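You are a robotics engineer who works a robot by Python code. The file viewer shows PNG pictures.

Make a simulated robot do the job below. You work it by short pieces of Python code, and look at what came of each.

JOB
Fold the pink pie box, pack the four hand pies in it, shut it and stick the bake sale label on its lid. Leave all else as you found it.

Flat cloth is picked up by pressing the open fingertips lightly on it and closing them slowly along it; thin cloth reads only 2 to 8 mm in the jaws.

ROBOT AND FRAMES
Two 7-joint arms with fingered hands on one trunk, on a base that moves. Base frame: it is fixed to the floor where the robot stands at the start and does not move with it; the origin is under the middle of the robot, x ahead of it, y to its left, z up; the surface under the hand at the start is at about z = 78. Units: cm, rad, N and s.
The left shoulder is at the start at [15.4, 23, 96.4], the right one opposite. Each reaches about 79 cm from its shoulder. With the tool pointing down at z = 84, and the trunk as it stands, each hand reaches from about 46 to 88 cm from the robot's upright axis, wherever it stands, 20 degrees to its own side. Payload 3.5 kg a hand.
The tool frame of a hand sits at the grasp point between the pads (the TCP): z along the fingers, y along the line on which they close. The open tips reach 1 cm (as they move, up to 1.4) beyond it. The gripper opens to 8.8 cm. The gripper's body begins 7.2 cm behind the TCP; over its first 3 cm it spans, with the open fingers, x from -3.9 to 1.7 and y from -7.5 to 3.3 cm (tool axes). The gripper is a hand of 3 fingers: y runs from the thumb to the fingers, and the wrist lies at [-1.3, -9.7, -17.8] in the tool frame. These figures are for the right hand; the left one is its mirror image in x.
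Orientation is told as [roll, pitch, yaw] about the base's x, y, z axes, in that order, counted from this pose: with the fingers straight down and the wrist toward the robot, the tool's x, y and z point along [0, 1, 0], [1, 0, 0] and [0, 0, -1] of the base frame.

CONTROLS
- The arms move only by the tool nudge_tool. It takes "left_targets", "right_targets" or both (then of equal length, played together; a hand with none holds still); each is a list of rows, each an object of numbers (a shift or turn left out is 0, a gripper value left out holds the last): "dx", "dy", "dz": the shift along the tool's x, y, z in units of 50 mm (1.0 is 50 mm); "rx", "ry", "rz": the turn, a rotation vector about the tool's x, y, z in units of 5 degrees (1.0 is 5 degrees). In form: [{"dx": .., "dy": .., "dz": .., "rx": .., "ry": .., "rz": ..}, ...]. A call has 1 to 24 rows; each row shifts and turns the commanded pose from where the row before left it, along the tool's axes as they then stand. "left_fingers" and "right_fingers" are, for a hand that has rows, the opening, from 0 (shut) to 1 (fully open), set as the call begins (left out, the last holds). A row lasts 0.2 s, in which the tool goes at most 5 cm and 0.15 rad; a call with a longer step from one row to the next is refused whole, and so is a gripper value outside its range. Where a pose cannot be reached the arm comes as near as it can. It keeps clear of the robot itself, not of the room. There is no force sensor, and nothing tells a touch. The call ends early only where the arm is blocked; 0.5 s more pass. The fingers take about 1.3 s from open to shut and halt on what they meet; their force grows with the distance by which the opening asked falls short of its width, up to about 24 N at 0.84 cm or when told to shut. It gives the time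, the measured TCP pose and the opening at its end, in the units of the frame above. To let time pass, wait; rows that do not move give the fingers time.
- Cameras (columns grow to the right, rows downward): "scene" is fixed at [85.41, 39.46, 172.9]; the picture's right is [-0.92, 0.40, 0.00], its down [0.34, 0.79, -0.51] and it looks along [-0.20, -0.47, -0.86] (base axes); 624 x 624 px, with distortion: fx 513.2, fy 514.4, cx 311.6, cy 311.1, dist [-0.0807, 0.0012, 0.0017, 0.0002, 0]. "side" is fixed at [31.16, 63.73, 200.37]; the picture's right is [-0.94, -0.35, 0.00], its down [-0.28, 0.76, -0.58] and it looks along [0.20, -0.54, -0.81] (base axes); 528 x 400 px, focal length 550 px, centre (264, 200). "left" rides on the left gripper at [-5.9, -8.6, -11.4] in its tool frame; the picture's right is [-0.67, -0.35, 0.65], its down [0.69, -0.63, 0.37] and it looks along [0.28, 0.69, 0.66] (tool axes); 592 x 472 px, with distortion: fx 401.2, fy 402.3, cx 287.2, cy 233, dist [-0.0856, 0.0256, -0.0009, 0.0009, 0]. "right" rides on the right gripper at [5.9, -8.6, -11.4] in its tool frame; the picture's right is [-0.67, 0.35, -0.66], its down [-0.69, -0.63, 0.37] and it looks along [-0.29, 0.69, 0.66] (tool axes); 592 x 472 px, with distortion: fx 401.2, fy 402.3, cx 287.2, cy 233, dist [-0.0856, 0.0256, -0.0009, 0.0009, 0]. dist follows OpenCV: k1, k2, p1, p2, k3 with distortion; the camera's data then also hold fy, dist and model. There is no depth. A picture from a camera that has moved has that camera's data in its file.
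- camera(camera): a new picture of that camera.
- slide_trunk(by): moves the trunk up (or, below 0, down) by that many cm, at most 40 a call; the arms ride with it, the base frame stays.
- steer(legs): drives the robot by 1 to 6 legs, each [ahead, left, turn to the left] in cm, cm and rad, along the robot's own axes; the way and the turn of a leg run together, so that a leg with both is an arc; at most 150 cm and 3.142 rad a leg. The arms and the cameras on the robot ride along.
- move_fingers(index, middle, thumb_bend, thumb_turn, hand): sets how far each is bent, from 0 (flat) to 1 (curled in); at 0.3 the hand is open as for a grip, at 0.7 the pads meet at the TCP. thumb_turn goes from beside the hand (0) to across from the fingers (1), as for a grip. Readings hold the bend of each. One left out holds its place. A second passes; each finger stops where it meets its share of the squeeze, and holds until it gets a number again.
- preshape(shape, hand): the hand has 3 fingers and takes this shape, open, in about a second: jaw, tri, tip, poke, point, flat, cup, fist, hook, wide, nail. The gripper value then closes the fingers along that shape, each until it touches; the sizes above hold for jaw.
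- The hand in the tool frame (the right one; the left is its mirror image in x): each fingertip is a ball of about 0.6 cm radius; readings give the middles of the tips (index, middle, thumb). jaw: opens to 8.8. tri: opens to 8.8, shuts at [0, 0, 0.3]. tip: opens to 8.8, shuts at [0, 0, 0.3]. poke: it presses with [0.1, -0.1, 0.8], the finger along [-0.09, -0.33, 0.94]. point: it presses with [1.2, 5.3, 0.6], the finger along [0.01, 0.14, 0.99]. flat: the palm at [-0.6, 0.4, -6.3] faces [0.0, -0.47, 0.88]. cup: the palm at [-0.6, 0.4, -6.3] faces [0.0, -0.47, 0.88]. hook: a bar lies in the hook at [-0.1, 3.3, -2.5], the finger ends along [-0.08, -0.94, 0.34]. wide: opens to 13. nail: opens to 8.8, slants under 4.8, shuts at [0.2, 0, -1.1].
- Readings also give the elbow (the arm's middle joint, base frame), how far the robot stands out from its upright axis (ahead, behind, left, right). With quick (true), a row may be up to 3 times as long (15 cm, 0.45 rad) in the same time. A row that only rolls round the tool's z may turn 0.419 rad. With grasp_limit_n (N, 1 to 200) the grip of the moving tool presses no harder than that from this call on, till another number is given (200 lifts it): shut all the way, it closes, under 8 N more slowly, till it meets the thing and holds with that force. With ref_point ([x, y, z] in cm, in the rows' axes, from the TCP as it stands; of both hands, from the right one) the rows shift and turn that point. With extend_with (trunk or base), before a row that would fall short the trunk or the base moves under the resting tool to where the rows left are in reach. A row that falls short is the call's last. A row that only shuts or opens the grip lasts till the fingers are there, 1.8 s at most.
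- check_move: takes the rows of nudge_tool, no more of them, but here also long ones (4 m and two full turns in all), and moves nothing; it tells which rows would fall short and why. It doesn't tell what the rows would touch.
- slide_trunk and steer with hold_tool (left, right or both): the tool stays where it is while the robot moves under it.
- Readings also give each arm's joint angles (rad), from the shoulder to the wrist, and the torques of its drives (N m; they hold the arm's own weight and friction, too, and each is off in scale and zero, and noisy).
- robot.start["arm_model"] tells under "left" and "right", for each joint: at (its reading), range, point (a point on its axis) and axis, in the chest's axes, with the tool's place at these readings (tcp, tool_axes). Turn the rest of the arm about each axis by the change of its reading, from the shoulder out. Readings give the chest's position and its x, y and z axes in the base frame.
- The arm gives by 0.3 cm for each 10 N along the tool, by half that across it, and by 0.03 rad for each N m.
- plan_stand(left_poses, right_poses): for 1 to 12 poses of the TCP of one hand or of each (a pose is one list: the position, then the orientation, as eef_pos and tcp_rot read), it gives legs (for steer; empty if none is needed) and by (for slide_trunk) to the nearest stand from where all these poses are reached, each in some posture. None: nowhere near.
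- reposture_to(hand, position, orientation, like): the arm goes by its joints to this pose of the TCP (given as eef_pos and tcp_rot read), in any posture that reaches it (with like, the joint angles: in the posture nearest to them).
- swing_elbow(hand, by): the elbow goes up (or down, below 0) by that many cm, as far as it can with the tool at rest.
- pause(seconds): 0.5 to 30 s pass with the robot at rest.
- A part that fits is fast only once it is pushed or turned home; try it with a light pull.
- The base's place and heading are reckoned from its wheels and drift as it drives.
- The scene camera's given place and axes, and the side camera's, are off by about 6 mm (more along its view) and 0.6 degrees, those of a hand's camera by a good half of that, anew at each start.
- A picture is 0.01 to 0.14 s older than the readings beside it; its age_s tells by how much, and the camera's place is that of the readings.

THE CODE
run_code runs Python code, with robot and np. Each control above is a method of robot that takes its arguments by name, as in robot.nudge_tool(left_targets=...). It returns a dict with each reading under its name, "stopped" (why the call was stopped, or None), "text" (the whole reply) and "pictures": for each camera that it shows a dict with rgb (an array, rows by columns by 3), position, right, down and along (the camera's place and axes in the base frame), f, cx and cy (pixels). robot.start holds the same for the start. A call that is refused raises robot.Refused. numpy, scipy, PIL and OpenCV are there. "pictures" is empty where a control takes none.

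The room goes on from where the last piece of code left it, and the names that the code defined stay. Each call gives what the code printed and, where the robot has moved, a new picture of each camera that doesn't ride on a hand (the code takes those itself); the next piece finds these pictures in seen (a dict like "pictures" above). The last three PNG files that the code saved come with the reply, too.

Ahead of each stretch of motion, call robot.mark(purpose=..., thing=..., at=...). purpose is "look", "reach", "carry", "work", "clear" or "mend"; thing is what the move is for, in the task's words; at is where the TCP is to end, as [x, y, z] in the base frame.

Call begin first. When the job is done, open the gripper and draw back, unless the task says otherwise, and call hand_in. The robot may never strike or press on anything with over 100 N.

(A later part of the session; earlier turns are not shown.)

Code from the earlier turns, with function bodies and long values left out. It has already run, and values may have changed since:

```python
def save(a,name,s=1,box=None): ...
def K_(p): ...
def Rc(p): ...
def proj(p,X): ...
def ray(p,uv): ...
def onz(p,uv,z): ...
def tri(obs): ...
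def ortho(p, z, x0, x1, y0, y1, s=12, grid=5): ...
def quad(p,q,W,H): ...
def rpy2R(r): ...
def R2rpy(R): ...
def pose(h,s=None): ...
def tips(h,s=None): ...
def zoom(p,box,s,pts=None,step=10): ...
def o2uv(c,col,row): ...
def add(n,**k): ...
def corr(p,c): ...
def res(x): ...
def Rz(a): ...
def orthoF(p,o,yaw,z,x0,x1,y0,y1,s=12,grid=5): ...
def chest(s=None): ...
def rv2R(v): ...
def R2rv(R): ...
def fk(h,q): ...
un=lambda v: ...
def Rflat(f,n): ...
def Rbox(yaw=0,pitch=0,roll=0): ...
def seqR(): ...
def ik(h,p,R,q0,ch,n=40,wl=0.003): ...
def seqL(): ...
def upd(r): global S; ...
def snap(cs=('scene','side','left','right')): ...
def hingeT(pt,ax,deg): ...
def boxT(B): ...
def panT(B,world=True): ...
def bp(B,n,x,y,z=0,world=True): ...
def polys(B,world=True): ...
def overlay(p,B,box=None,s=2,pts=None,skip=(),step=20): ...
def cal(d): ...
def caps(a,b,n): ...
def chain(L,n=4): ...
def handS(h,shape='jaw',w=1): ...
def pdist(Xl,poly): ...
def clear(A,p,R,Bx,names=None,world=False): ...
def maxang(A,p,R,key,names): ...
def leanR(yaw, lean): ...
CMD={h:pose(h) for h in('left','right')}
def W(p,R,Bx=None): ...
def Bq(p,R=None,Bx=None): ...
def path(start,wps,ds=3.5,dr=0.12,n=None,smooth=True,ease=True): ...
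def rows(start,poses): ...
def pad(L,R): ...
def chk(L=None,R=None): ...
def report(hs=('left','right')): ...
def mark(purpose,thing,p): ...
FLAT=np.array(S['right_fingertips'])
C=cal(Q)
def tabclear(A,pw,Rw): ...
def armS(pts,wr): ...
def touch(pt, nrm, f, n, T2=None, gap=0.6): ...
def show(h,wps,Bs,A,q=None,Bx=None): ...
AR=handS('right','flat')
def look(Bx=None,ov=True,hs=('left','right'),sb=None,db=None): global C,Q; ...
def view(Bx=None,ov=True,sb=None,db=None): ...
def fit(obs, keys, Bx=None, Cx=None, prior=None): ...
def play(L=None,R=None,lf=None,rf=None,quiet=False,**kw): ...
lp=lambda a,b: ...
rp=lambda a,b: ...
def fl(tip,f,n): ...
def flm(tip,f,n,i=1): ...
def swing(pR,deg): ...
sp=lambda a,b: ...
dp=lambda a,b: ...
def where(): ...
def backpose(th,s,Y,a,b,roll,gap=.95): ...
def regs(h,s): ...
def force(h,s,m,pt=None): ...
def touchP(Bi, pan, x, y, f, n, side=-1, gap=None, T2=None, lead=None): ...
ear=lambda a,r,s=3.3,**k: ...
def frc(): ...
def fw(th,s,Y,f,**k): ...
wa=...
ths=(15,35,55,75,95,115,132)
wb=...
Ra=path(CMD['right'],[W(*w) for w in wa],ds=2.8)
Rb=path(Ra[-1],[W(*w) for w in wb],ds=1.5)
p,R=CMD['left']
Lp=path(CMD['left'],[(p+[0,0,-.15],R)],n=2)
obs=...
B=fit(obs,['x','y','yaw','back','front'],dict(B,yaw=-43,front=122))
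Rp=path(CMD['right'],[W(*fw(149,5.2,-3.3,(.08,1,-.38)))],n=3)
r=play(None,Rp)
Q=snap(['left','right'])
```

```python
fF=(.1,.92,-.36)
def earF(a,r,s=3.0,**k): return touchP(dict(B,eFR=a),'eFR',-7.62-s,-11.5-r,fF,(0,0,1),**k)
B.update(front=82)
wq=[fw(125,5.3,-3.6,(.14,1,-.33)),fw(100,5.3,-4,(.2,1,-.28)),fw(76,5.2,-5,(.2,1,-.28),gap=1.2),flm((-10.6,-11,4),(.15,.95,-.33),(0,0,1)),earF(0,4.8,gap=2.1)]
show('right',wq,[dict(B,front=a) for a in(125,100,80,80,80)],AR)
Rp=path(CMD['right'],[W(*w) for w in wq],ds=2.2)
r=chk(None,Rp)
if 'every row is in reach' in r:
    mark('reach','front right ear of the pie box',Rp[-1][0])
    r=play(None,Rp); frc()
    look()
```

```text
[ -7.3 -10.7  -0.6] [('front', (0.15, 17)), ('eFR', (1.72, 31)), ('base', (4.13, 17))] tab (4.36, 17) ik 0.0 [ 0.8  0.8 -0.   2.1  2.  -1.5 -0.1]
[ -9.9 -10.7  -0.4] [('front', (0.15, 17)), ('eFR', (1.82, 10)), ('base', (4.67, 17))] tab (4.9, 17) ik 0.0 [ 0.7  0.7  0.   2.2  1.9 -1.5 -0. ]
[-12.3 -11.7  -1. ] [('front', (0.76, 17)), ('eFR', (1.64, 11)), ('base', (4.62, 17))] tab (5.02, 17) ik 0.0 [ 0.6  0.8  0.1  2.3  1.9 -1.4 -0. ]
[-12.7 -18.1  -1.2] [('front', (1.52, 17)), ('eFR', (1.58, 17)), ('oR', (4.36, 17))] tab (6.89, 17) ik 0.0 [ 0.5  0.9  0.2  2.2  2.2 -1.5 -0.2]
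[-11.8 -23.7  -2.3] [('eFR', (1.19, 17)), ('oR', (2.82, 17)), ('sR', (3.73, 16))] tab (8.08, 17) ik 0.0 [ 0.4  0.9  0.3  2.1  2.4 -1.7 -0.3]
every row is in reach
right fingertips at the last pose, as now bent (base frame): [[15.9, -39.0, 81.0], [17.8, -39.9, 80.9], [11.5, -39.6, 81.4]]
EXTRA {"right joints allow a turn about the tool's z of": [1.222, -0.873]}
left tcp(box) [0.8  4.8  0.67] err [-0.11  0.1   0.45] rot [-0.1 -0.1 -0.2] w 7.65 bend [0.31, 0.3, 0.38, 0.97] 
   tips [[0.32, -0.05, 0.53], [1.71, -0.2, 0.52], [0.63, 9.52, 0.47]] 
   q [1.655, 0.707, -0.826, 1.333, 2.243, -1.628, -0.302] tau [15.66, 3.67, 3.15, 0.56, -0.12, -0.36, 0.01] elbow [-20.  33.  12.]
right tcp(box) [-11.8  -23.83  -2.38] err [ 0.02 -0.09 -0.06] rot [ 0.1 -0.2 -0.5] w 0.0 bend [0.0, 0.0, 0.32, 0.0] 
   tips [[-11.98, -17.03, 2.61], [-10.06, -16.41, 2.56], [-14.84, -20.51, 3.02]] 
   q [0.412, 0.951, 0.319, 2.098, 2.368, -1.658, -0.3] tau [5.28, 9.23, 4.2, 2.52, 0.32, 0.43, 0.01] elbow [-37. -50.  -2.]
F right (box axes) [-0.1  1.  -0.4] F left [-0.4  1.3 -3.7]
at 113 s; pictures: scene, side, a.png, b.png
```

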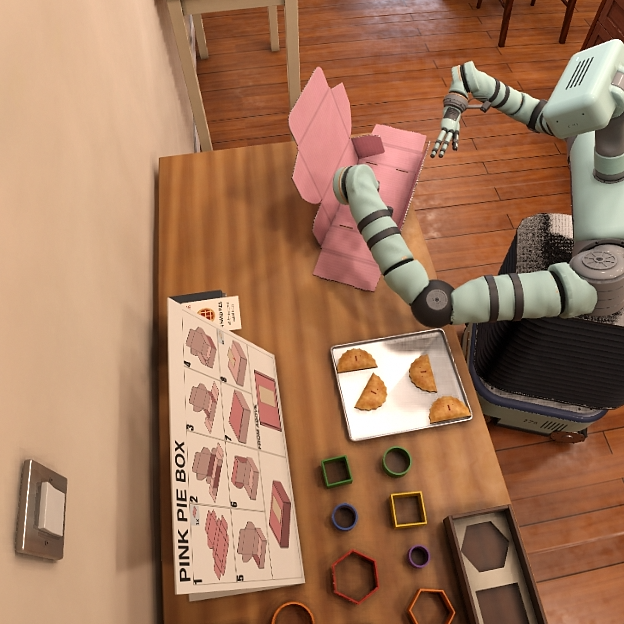

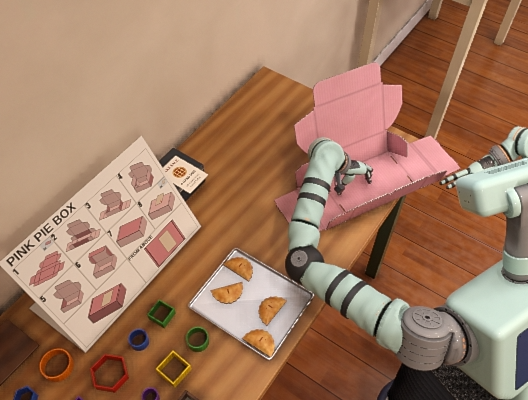

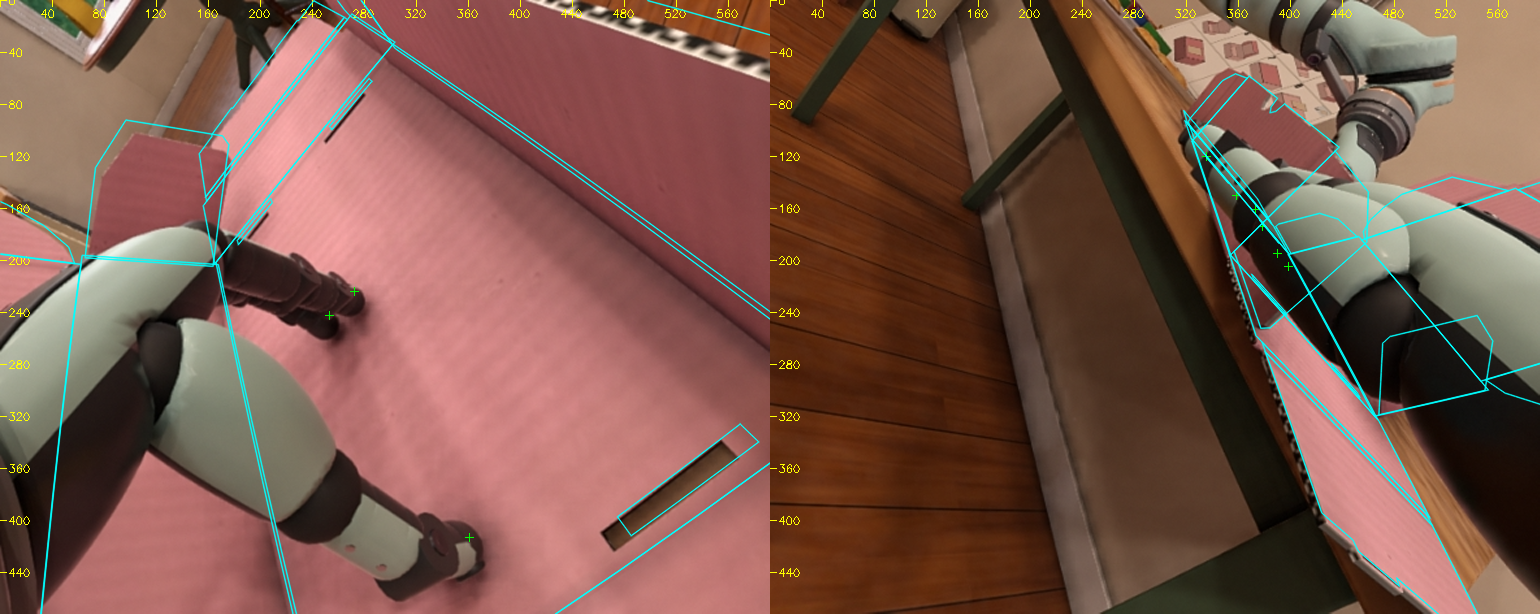

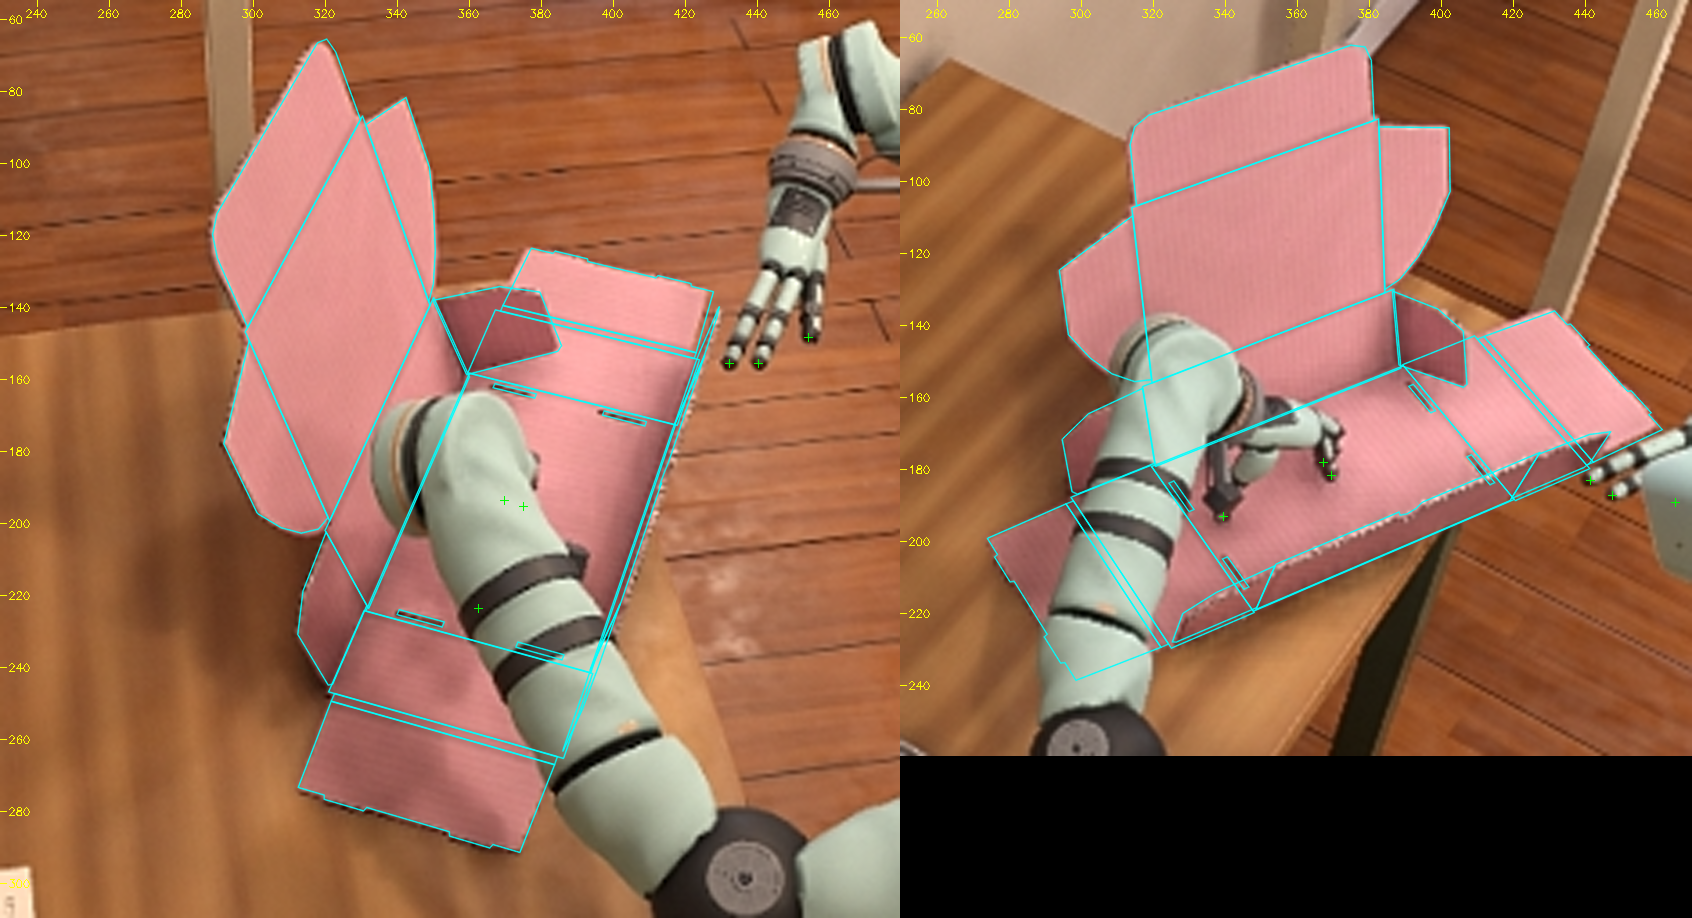

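```python
al=(0,22,45,68,88,102,118,130,141)
wq=[earF(0,4.9,lead=1),earF(22,5,2.8,lead=1),earF(45,5.2,2.7,lead=1),earF(68,5.5,2.6,lead=1),earF(88,5.7,2.6,lead=1),earF(102,5.9,2.6,lead=1),earF(118,4.2,2.6,lead=0),earF(130,4.8,2.6,lead=0),earF(141,5.7,2.6,lead=0)]
wr=[earF(120,5.8,2.6,lead=0),earF(97,6.0,2.7,lead=0),earF(66,6.0,2.8,lead=0,gap=1.4),flm((-.5,-20,5),fF,(0,0,1))]
show('right',wq+wr,[dict(B,eFR=a) for a in al+(120,97,78,78)],AR)
Rp=path(CMD['right'],[W(*w) for w in wq],ds=1.8); Rp+=[Rp[-1]]*3; Rp+=path(Rp[-1],[W(*w) for w in wr],ds=2.2); print(len(Rp))
mark('work','front right ear of the pie box',Rp[-1][0])
r=play(None,Rp); frc()
B.update(eFR=79,front=77)
look()
```

```text
[-10.7 -23.8  -2.2] [('eFR', (0.15, 17)), ('oR', (2.37, 17)), ('sR', (3.21, 16))] tab (7.24, 17) ik 0.0 [ 0.5  1.   0.3  2.   2.4 -1.7 -0.3]
[ -8.7 -23.9  -2.1] [('eFR', (0.15, 17)), ('oR', (2.22, 17)), ('sR', (2.89, 16))] tab (5.76, 17) ik 0.0 [ 0.5  1.   0.2  2.   2.4 -1.7 -0.3]
[ -6.8 -23.2  -1.9] [('eFR', (0.15, 17)), ('oR', (2.4, 17)), ('sR', (3.08, 7))] tab (4.17, 17) ik 0.0 [ 0.6  0.9  0.2  1.9  2.4 -1.7 -0.3]
[ -5.1 -21.8  -1.8] [('eFR', (0.15, 17)), ('oR', (2.54, 17)), ('sR', (3.03, 25))] tab (3.02, 17) ik 0.0 [ 0.7  0.9  0.1  1.8  2.3 -1.7 -0.3]
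[ -4.2 -20.   -1.6] [('eFR', (0.15, 17)), ('oR', (2.66, 17)), ('base', (2.75, 17))] tab (2.89, 17) ik 0.0 [ 0.7  0.9  0.1  1.8  2.3 -1.7 -0.3]
[ -3.9 -18.5  -1.6] [('eFR', (0.15, 17)), ('base', (2.7, 17)), ('oR', (2.77, 17))] tab (2.93, 17) ik 0.0 [ 0.8  0.9  0.1  1.8  2.2 -1.7 -0.3]
[ -3.7 -17.   -1.9] [('eFR', (0.15, 8)), ('front', (1.99, 25)), ('base', (2.37, 17))] tab (2.6, 17) ik 0.0 [ 0.8  0.8  0.   1.8  2.2 -1.7 -0.2]
[ -3.5 -15.8  -1.9] [('eFR', (0.15, 8)), ('front', (1.13, 25)), ('base', (2.38, 17))] tab (2.61, 17) ik 0.0 [ 0.8  0.8  0.   1.8  2.2 -1.7 -0.2]
[ -3.5 -14.3  -1.9] [('eFR', (0.15, 8)), ('front', (0.74, 25)), ('base', (2.39, 17))] tab (2.62, 17) ik 0.0 [ 0.8  0.8 -0.   1.9  2.1 -1.7 -0.2]
[ -2.3 -16.1  -1.8] [('eFR', (0.15, 8)), ('eBR', (1.89, 13)), ('front', (2.31, 25))] tab (2.78, 17) ik 0.0 [ 0.9  0.8  0.   1.8  2.2 -1.7 -0.2]
[ -1.7 -18.3  -1.6] [('eFR', (0.15, 8)), ('eBR', (0.94, 15)), ('base', (2.74, 17))] tab (2.97, 17) ik 0.0 [ 0.8  0.8  0.1  1.7  2.2 -1.7 -0.3]
[ -2.8 -21.8  -1.6] [('eFR', (0.7, 17)), ('eBR', (2.26, 17)), ('oR', (2.68, 17))] tab (2.91, 17) ik 0.0 [ 0.8  0.9  0.1  1.8  2.3 -1.8 -0.3]
[ -2.3 -27.4   0.1] [('iR', (4.4, 17)), ('sR', (4.42, 17)), ('oR', (4.52, 17))] tab (4.88, 17) ik 0.0 [ 0.8  1.   0.2  1.6  2.5 -1.9 -0.3]
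21
EXTRA {"right joints allow a turn about the tool's z of": [2.618, -0.524]}
left tcp(box) [0.77 4.77 0.69] err [-0.14  0.08  0.47] rot [ 0.1 -0.1  0.1] w 7.65 bend [0.31, 0.3, 0.38, 0.97] 
   tips [[0.31, -0.08, 0.53], [1.7, -0.22, 0.52], [0.65, 9.5, 0.52]] 
   q [1.656, 0.709, -0.829, 1.337, 2.241, -1.628, -0.293] tau [15.47, 3.99, 2.96, 0.09, -0.28, -0.46, -0.17] elbow [-20.  32.  12.]
right tcp(box) [-2.400e+00 -2.727e+01  1.000e-02] err [-0.1   0.17 -0.08] rot [-0.1 -0.1 -0.2] w 0.0 bend [0.0, 0.0, 0.32, 0.0] 
   tips [[-2.65, -20.47, 4.91], [-0.69, -19.82, 4.93], [-5.45, -23.95, 5.41]] 
   q [0.728, 1.052, 0.162, 1.667, 2.498, -1.784, -0.401] tau [8.57, 10.49, 4.67, 2.93, 0.34, 0.44, 0.02] elbow [-29. -49.   2.]
F right (box axes) [ 0.1  1.7 -0.6] F left [ 0.8  1.5 -4.4]
at 121 s; pictures: scene, side, a.png, b.png
```

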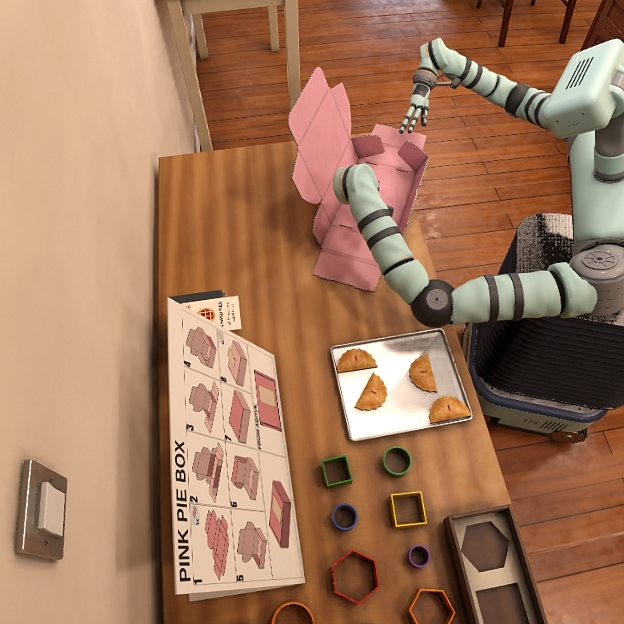

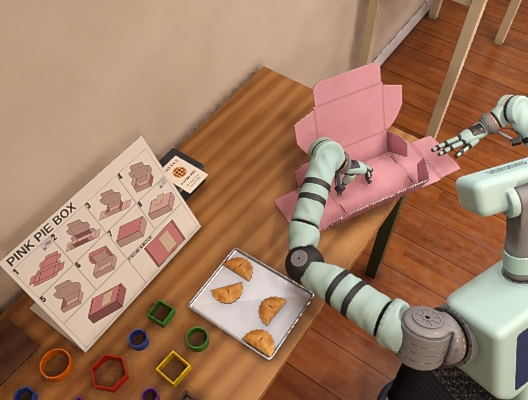

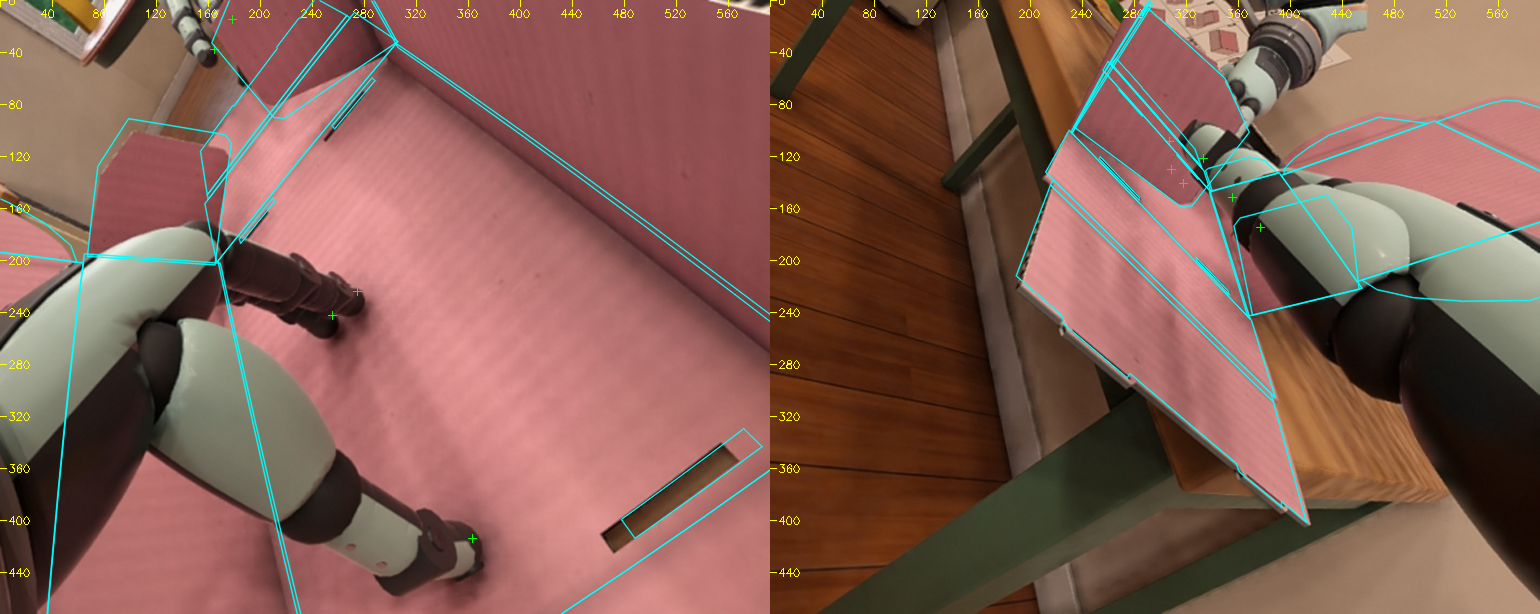

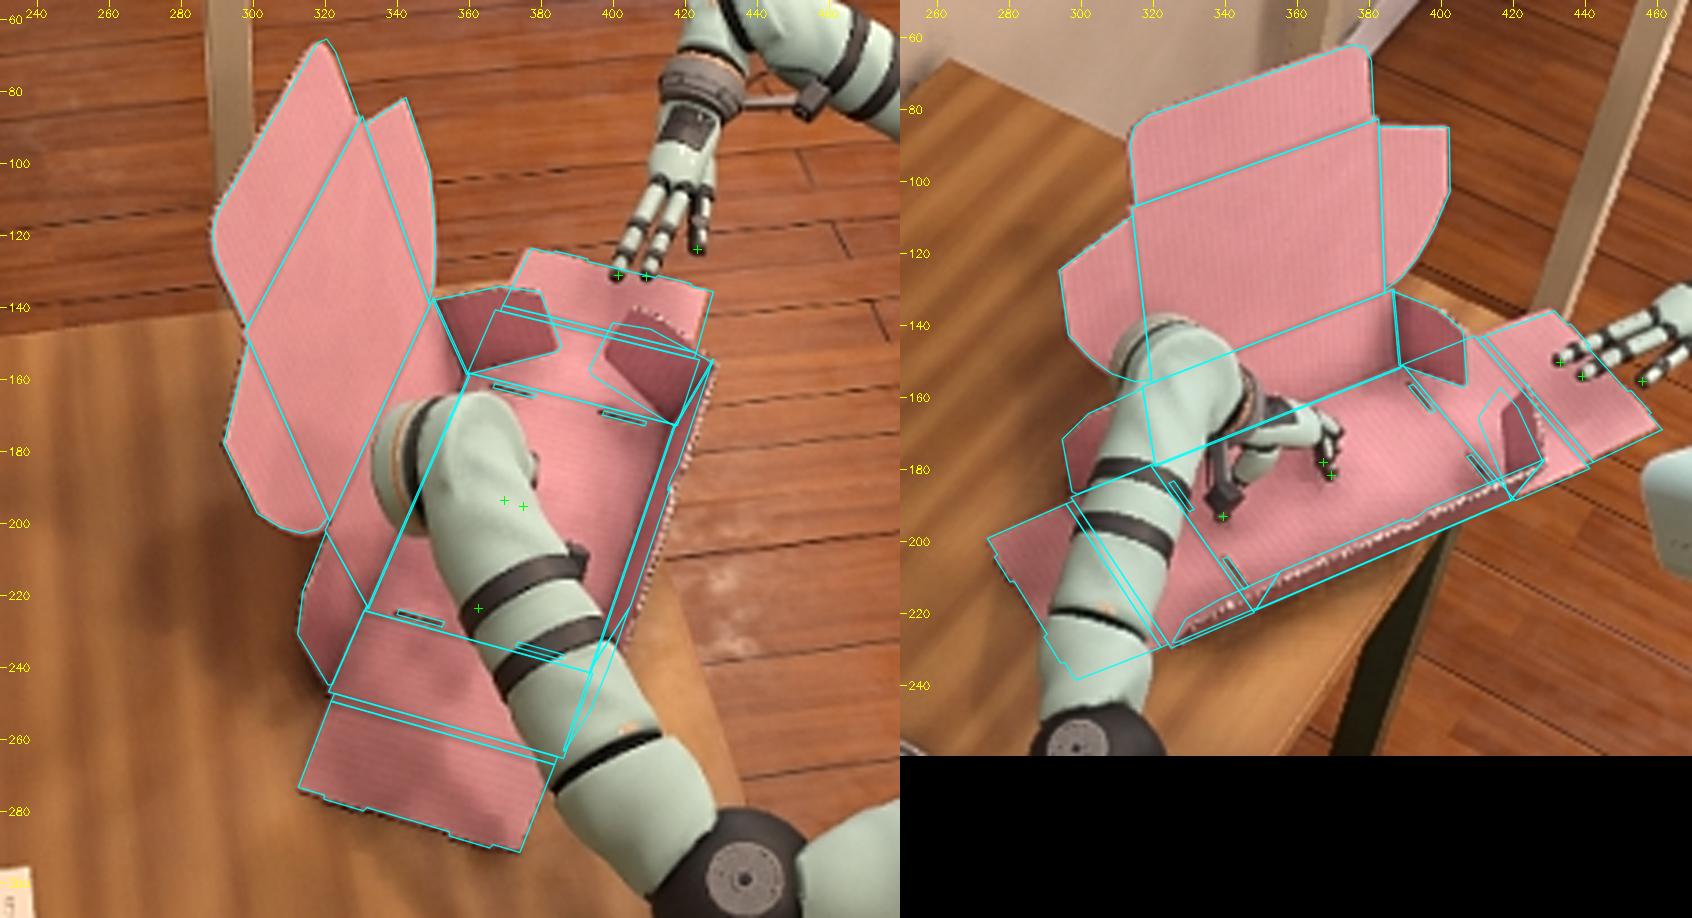

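```python
obs=[('scene','eFR',-8.1,-18.7,sp(605,354)),('scene','eFR',-12.95,-18.8,sp(633,309)),('side','eFR',-8.1,-18.7,dp(1502,426)),('side','front',-14.78,11.5,dp(1282,577)),('scene','front',-14.78,-11.5,sp(714,361)),('side','front',-14.78,-11.5,dp(1544,464))]
B=fit(obs,['front','eFR']); where()
AJ=lambda h,w:handS(h,'jaw',w)
def jawtips(w): return np.array([0,.6+4.35*w,.28]),np.array([0,-.7-4.3*w,.2])
def Rside(sg,pitch,yaw=0):   # sg=-1 right side, +1 left side; pitch of tool z below the horizontal
    a=np.radians(pitch); z=np.array([0,-sg*np.cos(a),-np.sin(a)]); y=np.array([0,-sg*np.sin(a),np.cos(a)])
    return Rz(np.radians(yaw))@np.c_[np.cross(y,z),y,z]
def rollB(sg,phi,tau,Bx=None):
    n='L' if sg>0 else 'R'; return {**(Bx or B),'o'+n:phi,'s'+n:tau/2,'i'+n:tau/2}
def rollpose(sg,phi,tau,d,pitch,w,Xc,gap=.95,yaw=0):
    T=panT(rollB(sg,phi,tau),False)['iL' if sg>0 else 'iR']; tip=(T@[Xc,sg*(19.55+d),-gap,1])[:3]
    R=Rside(sg,pitch,yaw); return tip-R@jawtips(w)[0],R
sch=[(0,0,5.2,8,1),(15,2,5,10,1),(35,7,4.6,14,1),(55,12,4,20,1),(75,16,3.5,26,1),(90,22,3.6,34,1),(90,50,4.6,48,1),(90,75,5,60,.85),(90,100,4.9,68,.7),(90,135,4.6,80,.45),(90,178,4.3,90,.1)]
for s_ in sch:
    p,R=rollpose(-1,*s_,-1); Bi=dict(rollB(-1,*s_[:2]),eFR=90,eBR=90)
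    print(s_,'thumb',(p+R@jawtips(s_[4])[1]).round(1),end=' '); show('right',[(p,R)],[Bi],AJ('right',s_[4]))
```

```text
{'front': np.float64(75.59), 'eFR': np.float64(63.37)} res [ 0.2  0.9 -1.4 -1.1  1.2 -6.  -0.3 -1.5  1.4 -0.5  1.1 -1.2]
table [[3.9, -24.7], [57.9, 4.8], [-9.1, 127.6], [-63.1, 98.1]] robot [-60.6  -4.3  -0. ] 6.5
(0, 0, 5.2, 8, 1) thumb [ -1.  -26.2 -10.8] [ -1.  -25.7  -5.8] [('iR', (-0.59, 19)), ('sR', (4.54, 23)), ('oR', (5.18, 23))] tab (2.94, 23) ik 1.0 [ 0.9  0.3  0.9  1.1  2.9 -2.5 -0.4]
(15, 2, 5, 10, 1) thumb [ -1.  -26.1  -7.2] [ -1.  -25.4  -2.3] [('iR', (-0.13, 19)), ('sR', (4.35, 23)), ('oR', (4.99, 23))] tab (3.77, 23) ik 0.7 [ 0.9  0.3  0.8  1.2  2.9 -2.4 -0.3]
(35, 7, 4.6, 14, 1) thumb [ -1.  -24.6  -2.8] [ -1.  -23.6   2.1] [('iR', (0.1, 23)), ('sR', (3.97, 23)), ('oR', (4.62, 23))] tab (3.71, 35) ik 0.0 [ 0.9  0.3  0.7  1.3  2.9 -2.3 -0.3]
(55, 12, 4, 20, 1) thumb [ -1.  -22.    0.3] [ -1.  -20.5   5.1] [('iR', (0.1, 23)), ('sR', (3.4, 23)), ('oR', (4.05, 23))] tab (2.53, 35) ik 0.0 [ 0.8  0.5  0.4  1.4  2.8 -1.9 -0.5]
(75, 16, 3.5, 26, 1) thumb [ -1.  -18.9   2. ] [ -1.  -16.9   6.6] [('iR', (0.11, 23)), ('sR', (2.91, 11)), ('oR', (3.56, 11))] tab (2.19, 35) ik 0.0 [ 0.9  0.5  0.3  1.5  2.6 -1.7 -0.5]
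(90, 22, 3.6, 34, 1) thumb [ -1.  -16.7   3.1] [ -1.  -14.1   7.3] [('iR', (0.12, 23)), ('sR', (2.99, 11)), ('oR', (3.64, 11))] tab (2.82, 35) ik 0.0 [ 0.9  0.6  0.2  1.6  2.5 -1.6 -0.5]
(90, 50, 4.6, 48, 1) thumb [ -1.  -16.    4.6] [ -1.  -12.4   8.1] [('iR', (0.13, 23)), ('oR', (3.56, 35)), ('eFR', (3.87, 35))] tab (4.31, 35) ik 0.0 [ 1.   0.7  0.1  1.7  2.4 -1.6 -0.3]
(90, 75, 5, 60, 0.85) thumb [ -1.  -14.3   5.4] [ -1.  -10.7   7.7] [('iR', (0.14, 23)), ('oR', (1.86, 35)), ('sR', (2.17, 33))] tab (5.06, 35) ik 0.0 [ 1.1  0.8 -0.1  1.7  2.3 -1.7 -0.2]
(90, 100, 4.9, 68, 0.7) thumb [ -1.  -13.2   4.7] [-1.  -9.8  6.3] [('iR', (0.15, 23)), ('oR', (0.69, 35)), ('eFR', (1.02, 35))] tab (4.39, 35) ik 0.0 [ 1.2  0.8 -0.2  1.7  2.3 -1.7 -0.1]
(90, 135, 4.6, 80, 0.45) thumb [ -1.  -12.5   3.8] [-1.  -9.9  4.4] [('oR', (-0.03, 35)), ('iR', (0.15, 11)), ('eFR', (0.27, 35))] tab (3.39, 35) ik 0.0 [ 1.3  0.8 -0.3  1.7  2.2 -1.8  0. ]
(90, 178, 4.3, 90, 0.1) thumb [ -1.  -12.3   2.8] [ -1.  -11.2   3. ] [('oR', (-0.18, 35)), ('eFR', (0.12, 35)), ('iR', (0.14, 11))] tab (2.35, 23) ik 0.0 [ 1.3  0.9 -0.4  1.7  2.2 -1.9  0.1]
at 121 s; pictures: none, as the robot has not moved
```

```python
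fH=(.05,1,-.03)
def ontop(pan,Bi,i,up=0):
    e=bp(Bi,pan,(14.2 if pan[1]=='B' else -14.2),-16.3,-.12,world=False)
    return flm(e+1.1*un(fH)+[0,0,.66+up],fH,(0,0,1),i)
Bf=lambda a,b:dict(B,front=a,eFR=b); Bb=lambda a,b:dict(B,back=a,eBR=b)
w1=[flm((-2.3,-18,8.3),(.07,1,-.15),(0,0,1)),ontop('eFR',B,0,.9)]
w2=[ontop('eFR',Bf(77,63),0),ontop('eFR',Bf(84,68),0),ontop('eFR',Bf(89,80),0),ontop('eFR',Bf(89,94),0),ontop('eFR',Bf(87,85),0),ontop('eFR',Bf(82,80),0),ontop('eFR',Bf(82,80),0,1.4)]
w3=[ontop('eBR',B,1,1.1),ontop('eBR',Bb(66,79),1,-.1),ontop('eBR',Bb(76,81),1,-.12),ontop('eBR',Bb(86,82),1,-.05),ontop('eBR',Bb(75,80),1),ontop('eBR',Bb(74,80),1,1.3)]
for w in w1+w2+w3: print((w[0]+FLAT@w[1].T).round(1).tolist())
pre=rollpose(-1,0,0,9.8,14,1,-1.5,gap=1.9)
w4=[flm((1.5,-22,8),(0,1,.1),(0,0,1)),pre]
show('right',w1+w4,[B]*4,AR)
Rp=path(CMD['right'],[W(*w) for w in w1],ds=2.5); Rp+=path(Rp[-1],[W(*w) for w in w2],ds=1.0); Rp+=path(Rp[-1],[W(*w3[0])],ds=3); Rp+=path(Rp[-1],[W(*w) for w in w3[1:]],ds=1.1)
Rq=path(Rp[-1],[W(*w) for w in w4],ds=3.5); print(len(Rp),[min(v[0] for v in clear(AR,*Bq(p,R),B).values()) for p,R in Rq])
r=chk(None,Rp+Rq)
```

```text
[[-4.3, -18.8, 8.2], [-2.3, -18.0, 8.3], [-7.0, -22.5, 7.7]]
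[[-5.1, -12.6, 8.9], [-3.0, -11.8, 9.1], [-7.6, -16.3, 8.0]]
[[-4.9, -12.6, 7.9], [-2.9, -11.8, 8.1], [-7.5, -16.3, 7.0]]
[[-3.8, -12.2, 7.5], [-1.8, -11.4, 7.8], [-6.4, -15.9, 6.6]]
[[-3.0, -11.3, 7.2], [-0.9, -10.4, 7.4], [-5.5, -15.0, 6.3]]
[[-2.9, -10.1, 7.2], [-0.9, -9.3, 7.4], [-5.5, -13.8, 6.3]]
[[-3.1, -10.8, 7.3], [-1.1, -10.0, 7.6], [-5.7, -14.6, 6.4]]
[[-3.8, -11.3, 7.7], [-1.8, -10.4, 7.9], [-6.4, -15.0, 6.8]]
[[-3.8, -11.3, 9.1], [-1.8, -10.4, 9.3], [-6.4, -15.0, 8.2]]
[[4.3, -12.2, 9.4], [6.3, -11.3, 9.6], [1.7, -15.9, 8.5]]
[[4.0, -12.2, 8.1], [6.1, -11.3, 8.4], [1.5, -15.9, 7.2]]
[[2.7, -12.0, 7.7], [4.7, -11.2, 7.9], [0.1, -15.7, 6.8]]
[[1.4, -11.9, 7.1], [3.4, -11.1, 7.4], [-1.2, -15.6, 6.2]]
[[2.8, -12.1, 7.9], [4.8, -11.3, 8.1], [0.2, -15.8, 7.0]]
[[2.9, -12.1, 9.2], [4.9, -11.3, 9.5], [0.4, -15.8, 8.3]]
[ -3.7 -24.2   1.8] [('eFR', (2.92, 17)), ('iR', (6.33, 20)), ('eBR', (6.75, 17))] tab (8.22, 17) ik 0.0 [ 0.7  0.9  0.3  1.7  2.6 -1.8 -0.4]
[ -4.3 -17.2   1.9] [('eFR', (0.8, 7)), ('front', (4.22, 8)), ('iR', (4.43, 31))] tab (8.32, 31) ik 0.0 [ 0.7  0.7  0.2  1.8  2.4 -1.7 -0.4]
[  0.5 -26.5   0.2] [('iR', (5.02, 23)), ('eFR', (7.73, 17)), ('sR', (7.73, 8))] tab (7.56, 14) ik 0.0 [ 0.9  0.7  0.3  1.3  2.8 -2.1 -0.5]
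[ -1.5 -30.8  -6.6] [('iR', (3.78, 8)), ('sR', (10.31, 17)), ('oR', (10.95, 17))] tab (6.99, 17) ik 1.4 [ 0.8  0.4  0.8  1.1  2.9 -2.5 -0.4]
27 [1.17, 4.36, 5.14, 4.83, 4.54, 4.47, 3.84, 3.78]
right hand would fall short: row 22, 23, 24 (row 22: joint 5 at its end (1 is at the shoulder); short by 0.6 cm and 0.035 rad; another posture of the arm reaches the last pose; with extend_with the robot looks for a place from which the rows are in reach)
right fingertips at the last pose, as now bent (base frame): [[13.4, -55.6, 80.1], [15.2, -56.5, 80.8], [9.9, -55.9, 77.4]]
at 123 s; pictures: scene, side
```

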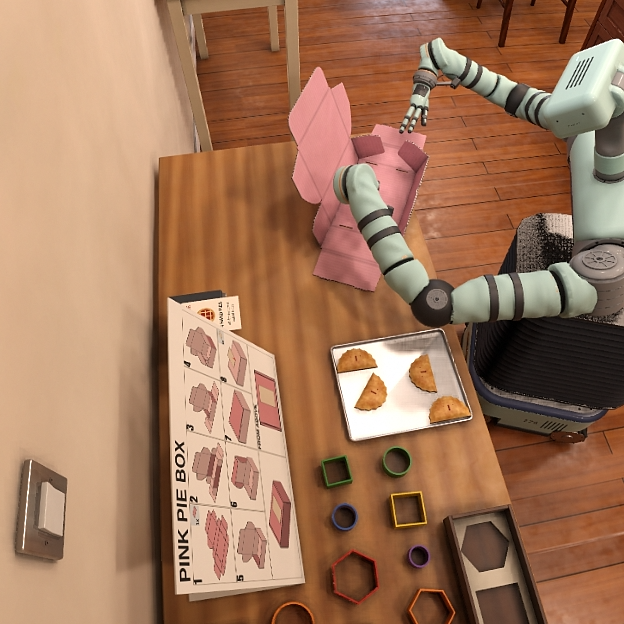

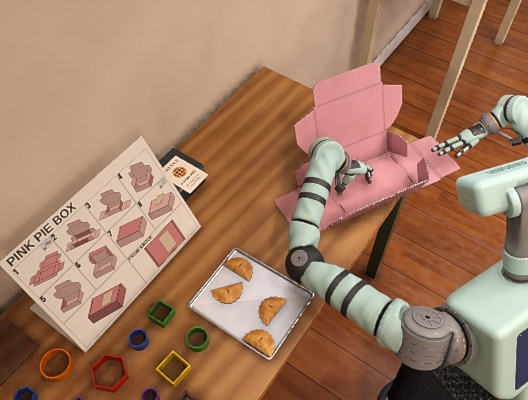

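```python
Rq=path(Rp[-1],[W(*flm((1,-20.5,8.5),(0,1,-.1),(0,0,1)))],ds=3.5)
mark('work','right ears of the pie box',Rq[-1][0])
r=play(None,Rp+Rq); frc()
B.update(front=82,eFR=79,back=74,eBR=79)
look()
```

```text
EXTRA {"right joints allow a turn about the tool's z of": [2.618, -0.698]}
EXTRA {"right joints allow a turn about the tool's z of": [2.967, -0.175]}
left tcp(box) [0.76 4.77 0.68] err [-0.15  0.08  0.46] rot [ 0.1 -0.1 -0.1] w 7.7 bend [0.31, 0.3, 0.38, 0.97] 
   tips [[0.29, -0.08, 0.52], [1.68, -0.22, 0.51], [0.73, 9.43, 0.43]] 
   q [1.658, 0.709, -0.829, 1.337, 2.241, -1.628, -0.293] tau [15.85, 4.23, 3.07, 0.18, -0.32, -0.5, -0.17] elbow [-20.  32.  12.]
right tcp(box) [ -0.17 -26.36   1.63] err [-0.18  0.14 -0.1 ] rot [-0.2 -0.2 -0.3] w 8.08 bend [0.0, 0.0, 0.32, 0.0] 
   tips [[-1.04, -21.18, 8.15], [0.71, -20.35, 8.39], [-3.58, -24.92, 7.61]] 
   q [0.836, 0.953, 0.154, 1.431, 2.726, -1.892, -0.536] tau [9.85, 10.56, 4.21, 3.02, 0.53, 0.36, 0.04] elbow [-26. -46.   1.]
F right (box axes) [-0.4 -0.7  0. ] F left [ 0.8  2.  -3.9]
at 133 s; pictures: scene, side, a.png, b.png
```

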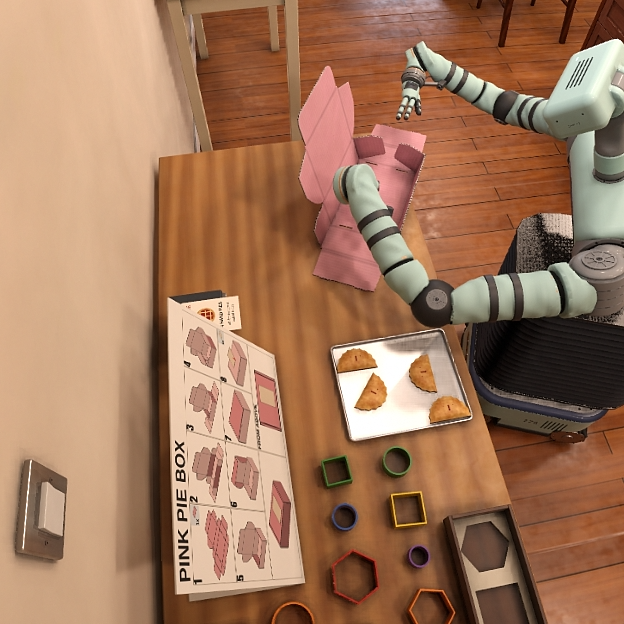

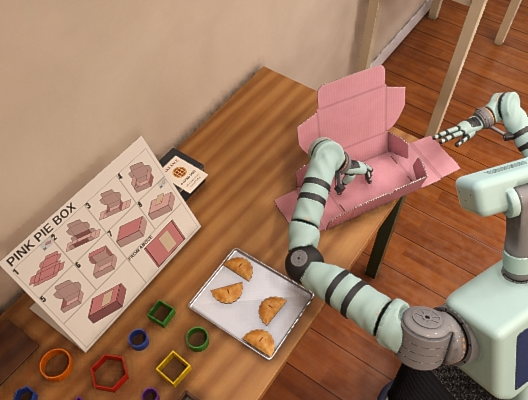

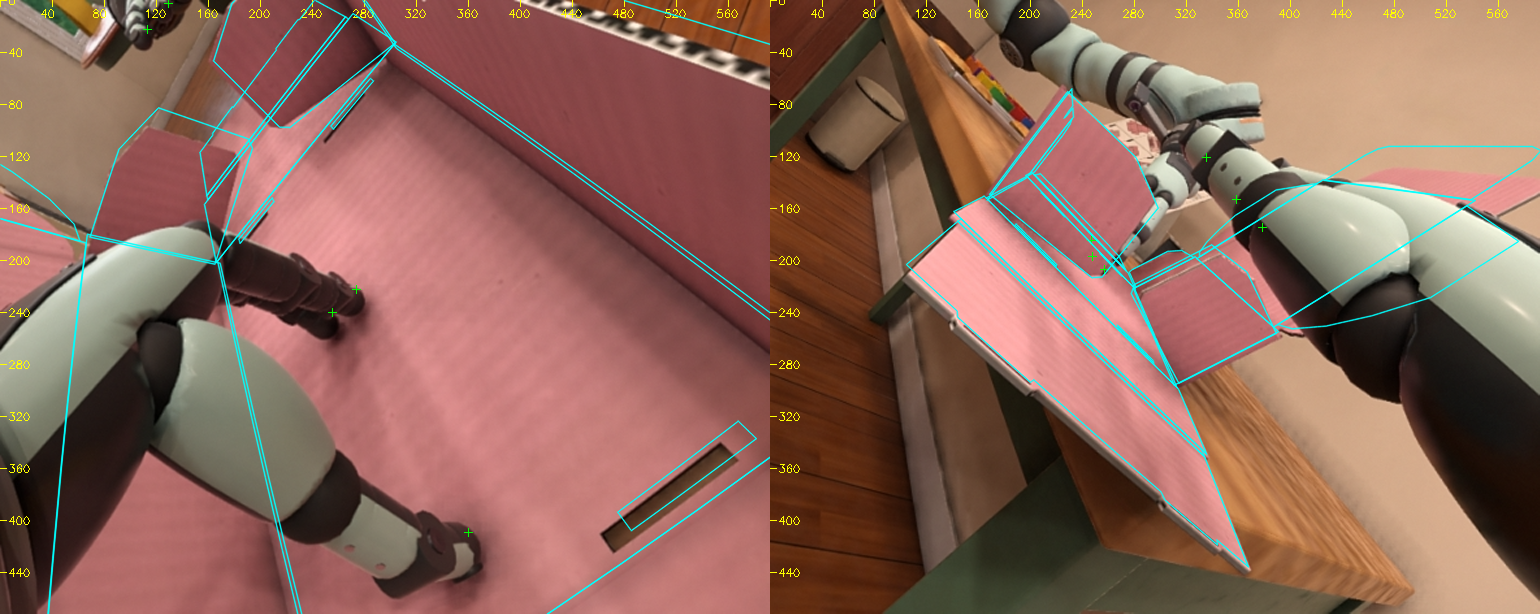

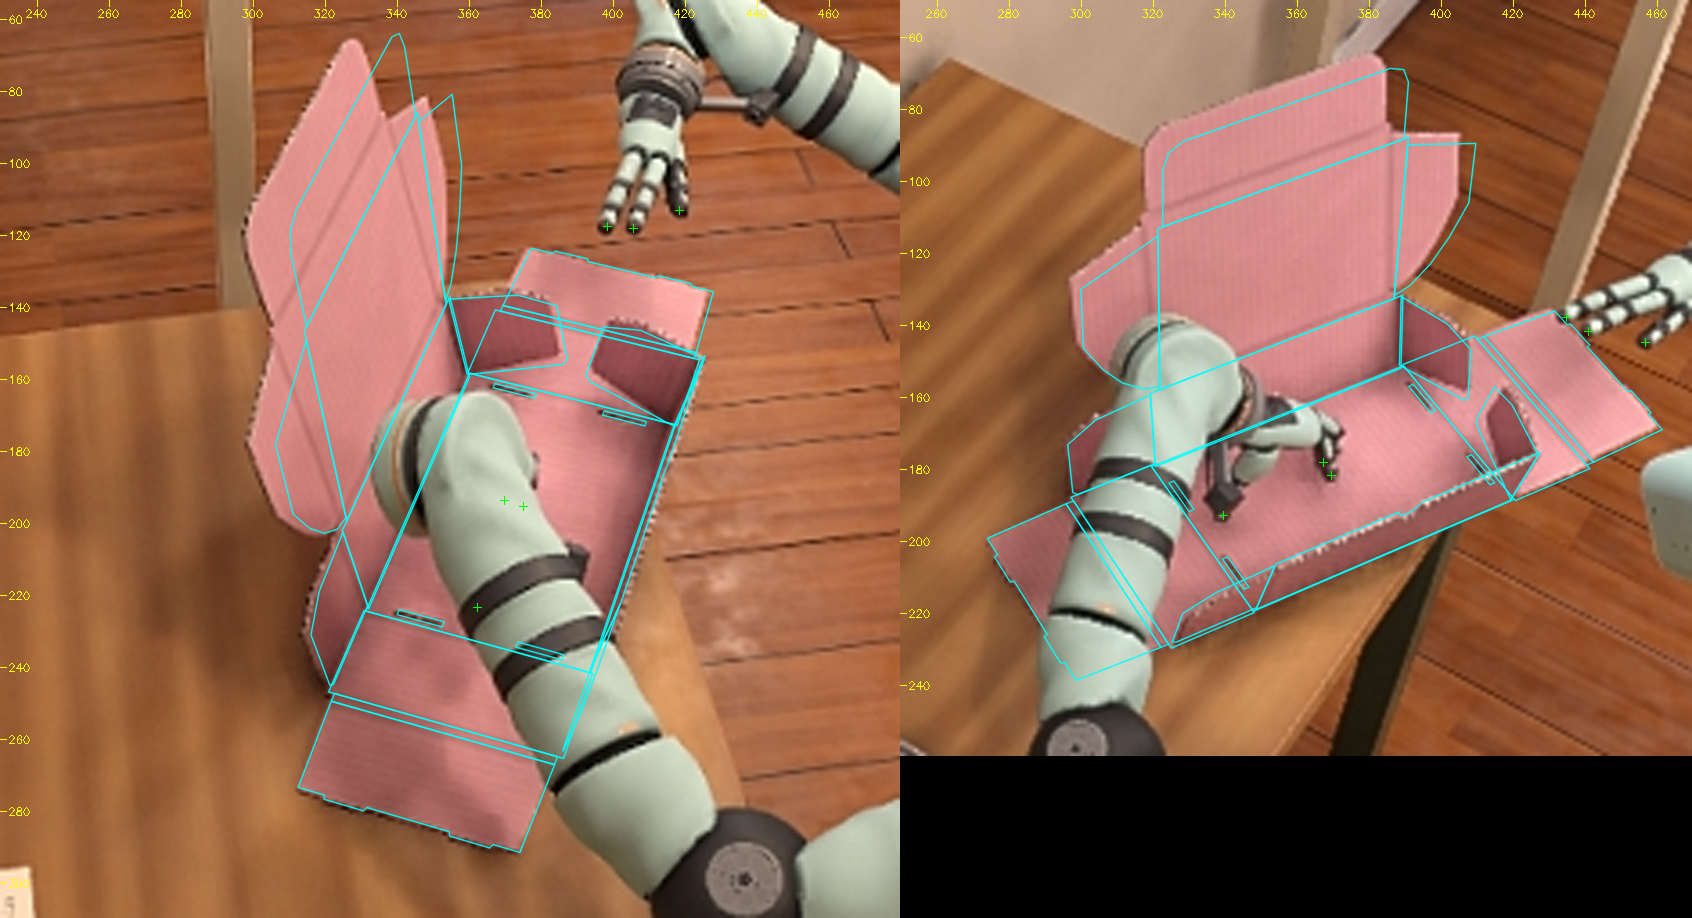

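```python
B.update(back=69,eFR=75)
pre=rollpose(-1,0,0,9.3,30,1,-1.5,gap=2.3,yaw=-14)
ent=rollpose(-1,0,0,5.3,30,1,-1.3,gap=2.3,yaw=-14)
sch=[(8,1,5.2,30,1,1.6,-13),(22,4,5,30,1,1.2,-12),(40,8,4.6,30,1,.95,-9),(58,13,4.1,32,1,.95,-6),(75,17,3.7,35,1,.95,-3),(88,22,3.6,38,1,.95,0)]
wq=[rollpose(-1,*s_[:5],-1,gap=s_[5],yaw=s_[6]) for s_ in sch]
show('right',[pre],[B],AR)
show('right',[pre,ent]+wq,[B,B]+[rollB(-1,*s_[:2]) for s_ in sch],AJ('right',1))
Rq=path(CMD['right'],[W(pre[0]+[0,0,4],Rside(-1,36,-8)),W(*pre)],ds=3); print([min(v[0] for v in clear(AR,*Bq(p,R),B).values()) for p,R in Rq])
Rp=path(Rq[-1],[W(*ent)],ds=2); Rp+=path(Rp[-1],[W(*w) for w in wq],ds=1.8)
r=chk(None,Rq+Rp)
```

```text
[ -2.2 -31.5  -6.4] [('iR', (2.15, 8)), ('sR', (8.81, 17)), ('oR', (9.45, 17))] tab (5.84, 17) ik 0.0 [ 0.6  0.6  0.6  1.3  2.7 -2.  -0.7]
[ -2.2 -31.5  -6.4] [('iR', (2.38, 11)), ('sR', (8.83, 11)), ('oR', (9.46, 11))] tab (5.67, 23) ik 0.0 [ 0.6  0.6  0.6  1.3  2.7 -2.  -0.7]
[ -2.  -27.5  -6.4] [('iR', (-0.03, 18)), ('sR', (5.01, 11)), ('oR', (5.62, 11))] tab (3.36, 23) ik 0.0 [ 0.6  0.5  0.6  1.4  2.6 -2.  -0.7]
[ -1.6 -27.5  -3.8] [('iR', (-0.29, 19)), ('sR', (4.69, 11)), ('oR', (5.32, 11))] tab (3.13, 23) ik 0.0 [ 0.7  0.5  0.6  1.4  2.6 -2.  -0.6]
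[ -1.6 -26.6  -0.1] [('iR', (-0.16, 19)), ('sR', (4.41, 11)), ('oR', (5.05, 11))] tab (4.78, 23) ik 0.0 [ 0.7  0.5  0.6  1.5  2.6 -2.  -0.5]
[ -1.4 -24.1   3.6] [('iR', (0.16, 11)), ('sR', (3.99, 11)), ('oR', (4.63, 11))] tab (5.27, 35) ik 0.0 [ 0.8  0.5  0.6  1.6  2.6 -2.  -0.4]
[ -1.3 -20.8   6.1] [('iR', (0.19, 23)), ('sR', (3.51, 11)), ('oR', (4.16, 11))] tab (4.03, 35) ik 0.0 [ 0.9  0.5  0.5  1.6  2.5 -1.9 -0.3]
[ -1.2 -17.5   7.2] [('iR', (0.15, 23)), ('sR', (3.11, 11)), ('oR', (3.76, 11))] tab (3.53, 35) ik 0.0 [ 0.9  0.5  0.5  1.6  2.5 -1.9 -0.2]
[ -1.  -14.8   7.6] [('iR', (0.12, 23)), ('sR', (3.0, 11)), ('oR', (3.65, 11))] tab (3.34, 35) ik 0.0 [ 1.   0.5  0.4  1.6  2.5 -1.9 -0.2]
[6.39, 5.89, 5.03, 3.0, 2.15]
every row is in reach
right fingertips at the last pose, as now bent (base frame): [[27.3, -41.9, 93.5], [29.1, -42.5, 93.9], [23.0, -42.7, 92.1]]
at 136 s; pictures: scene, side
```

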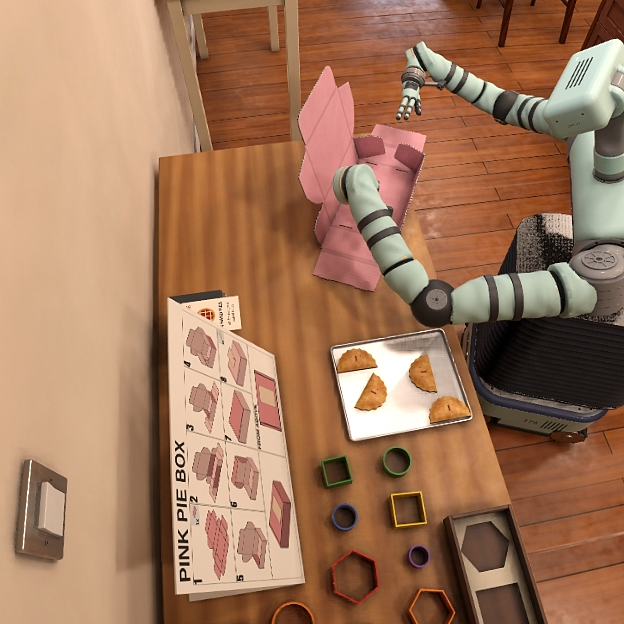

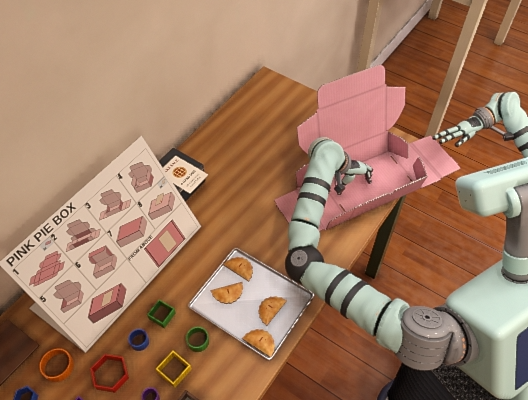

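```python
print(B)
print(len(Rq),len(Rp))
for h in ('left','right'):
    p,R=pose(h); print(h,np.round(Bq(p),2))
import inspect
view()
```

```text
{'x': 36.34784128204803, 'y': -34.96033901747046, 'z': 78.45, 'yaw': -43.19166179485513, 'back': 69, 'lid': 5.003402989905404, 'eBR': 79, 'front': 82, 'eFR': 75}
5 17
left [0.76 4.77 0.68]
right [ -0.17 -26.36   1.63]
at 136 s; pictures: a.png, b.png
```

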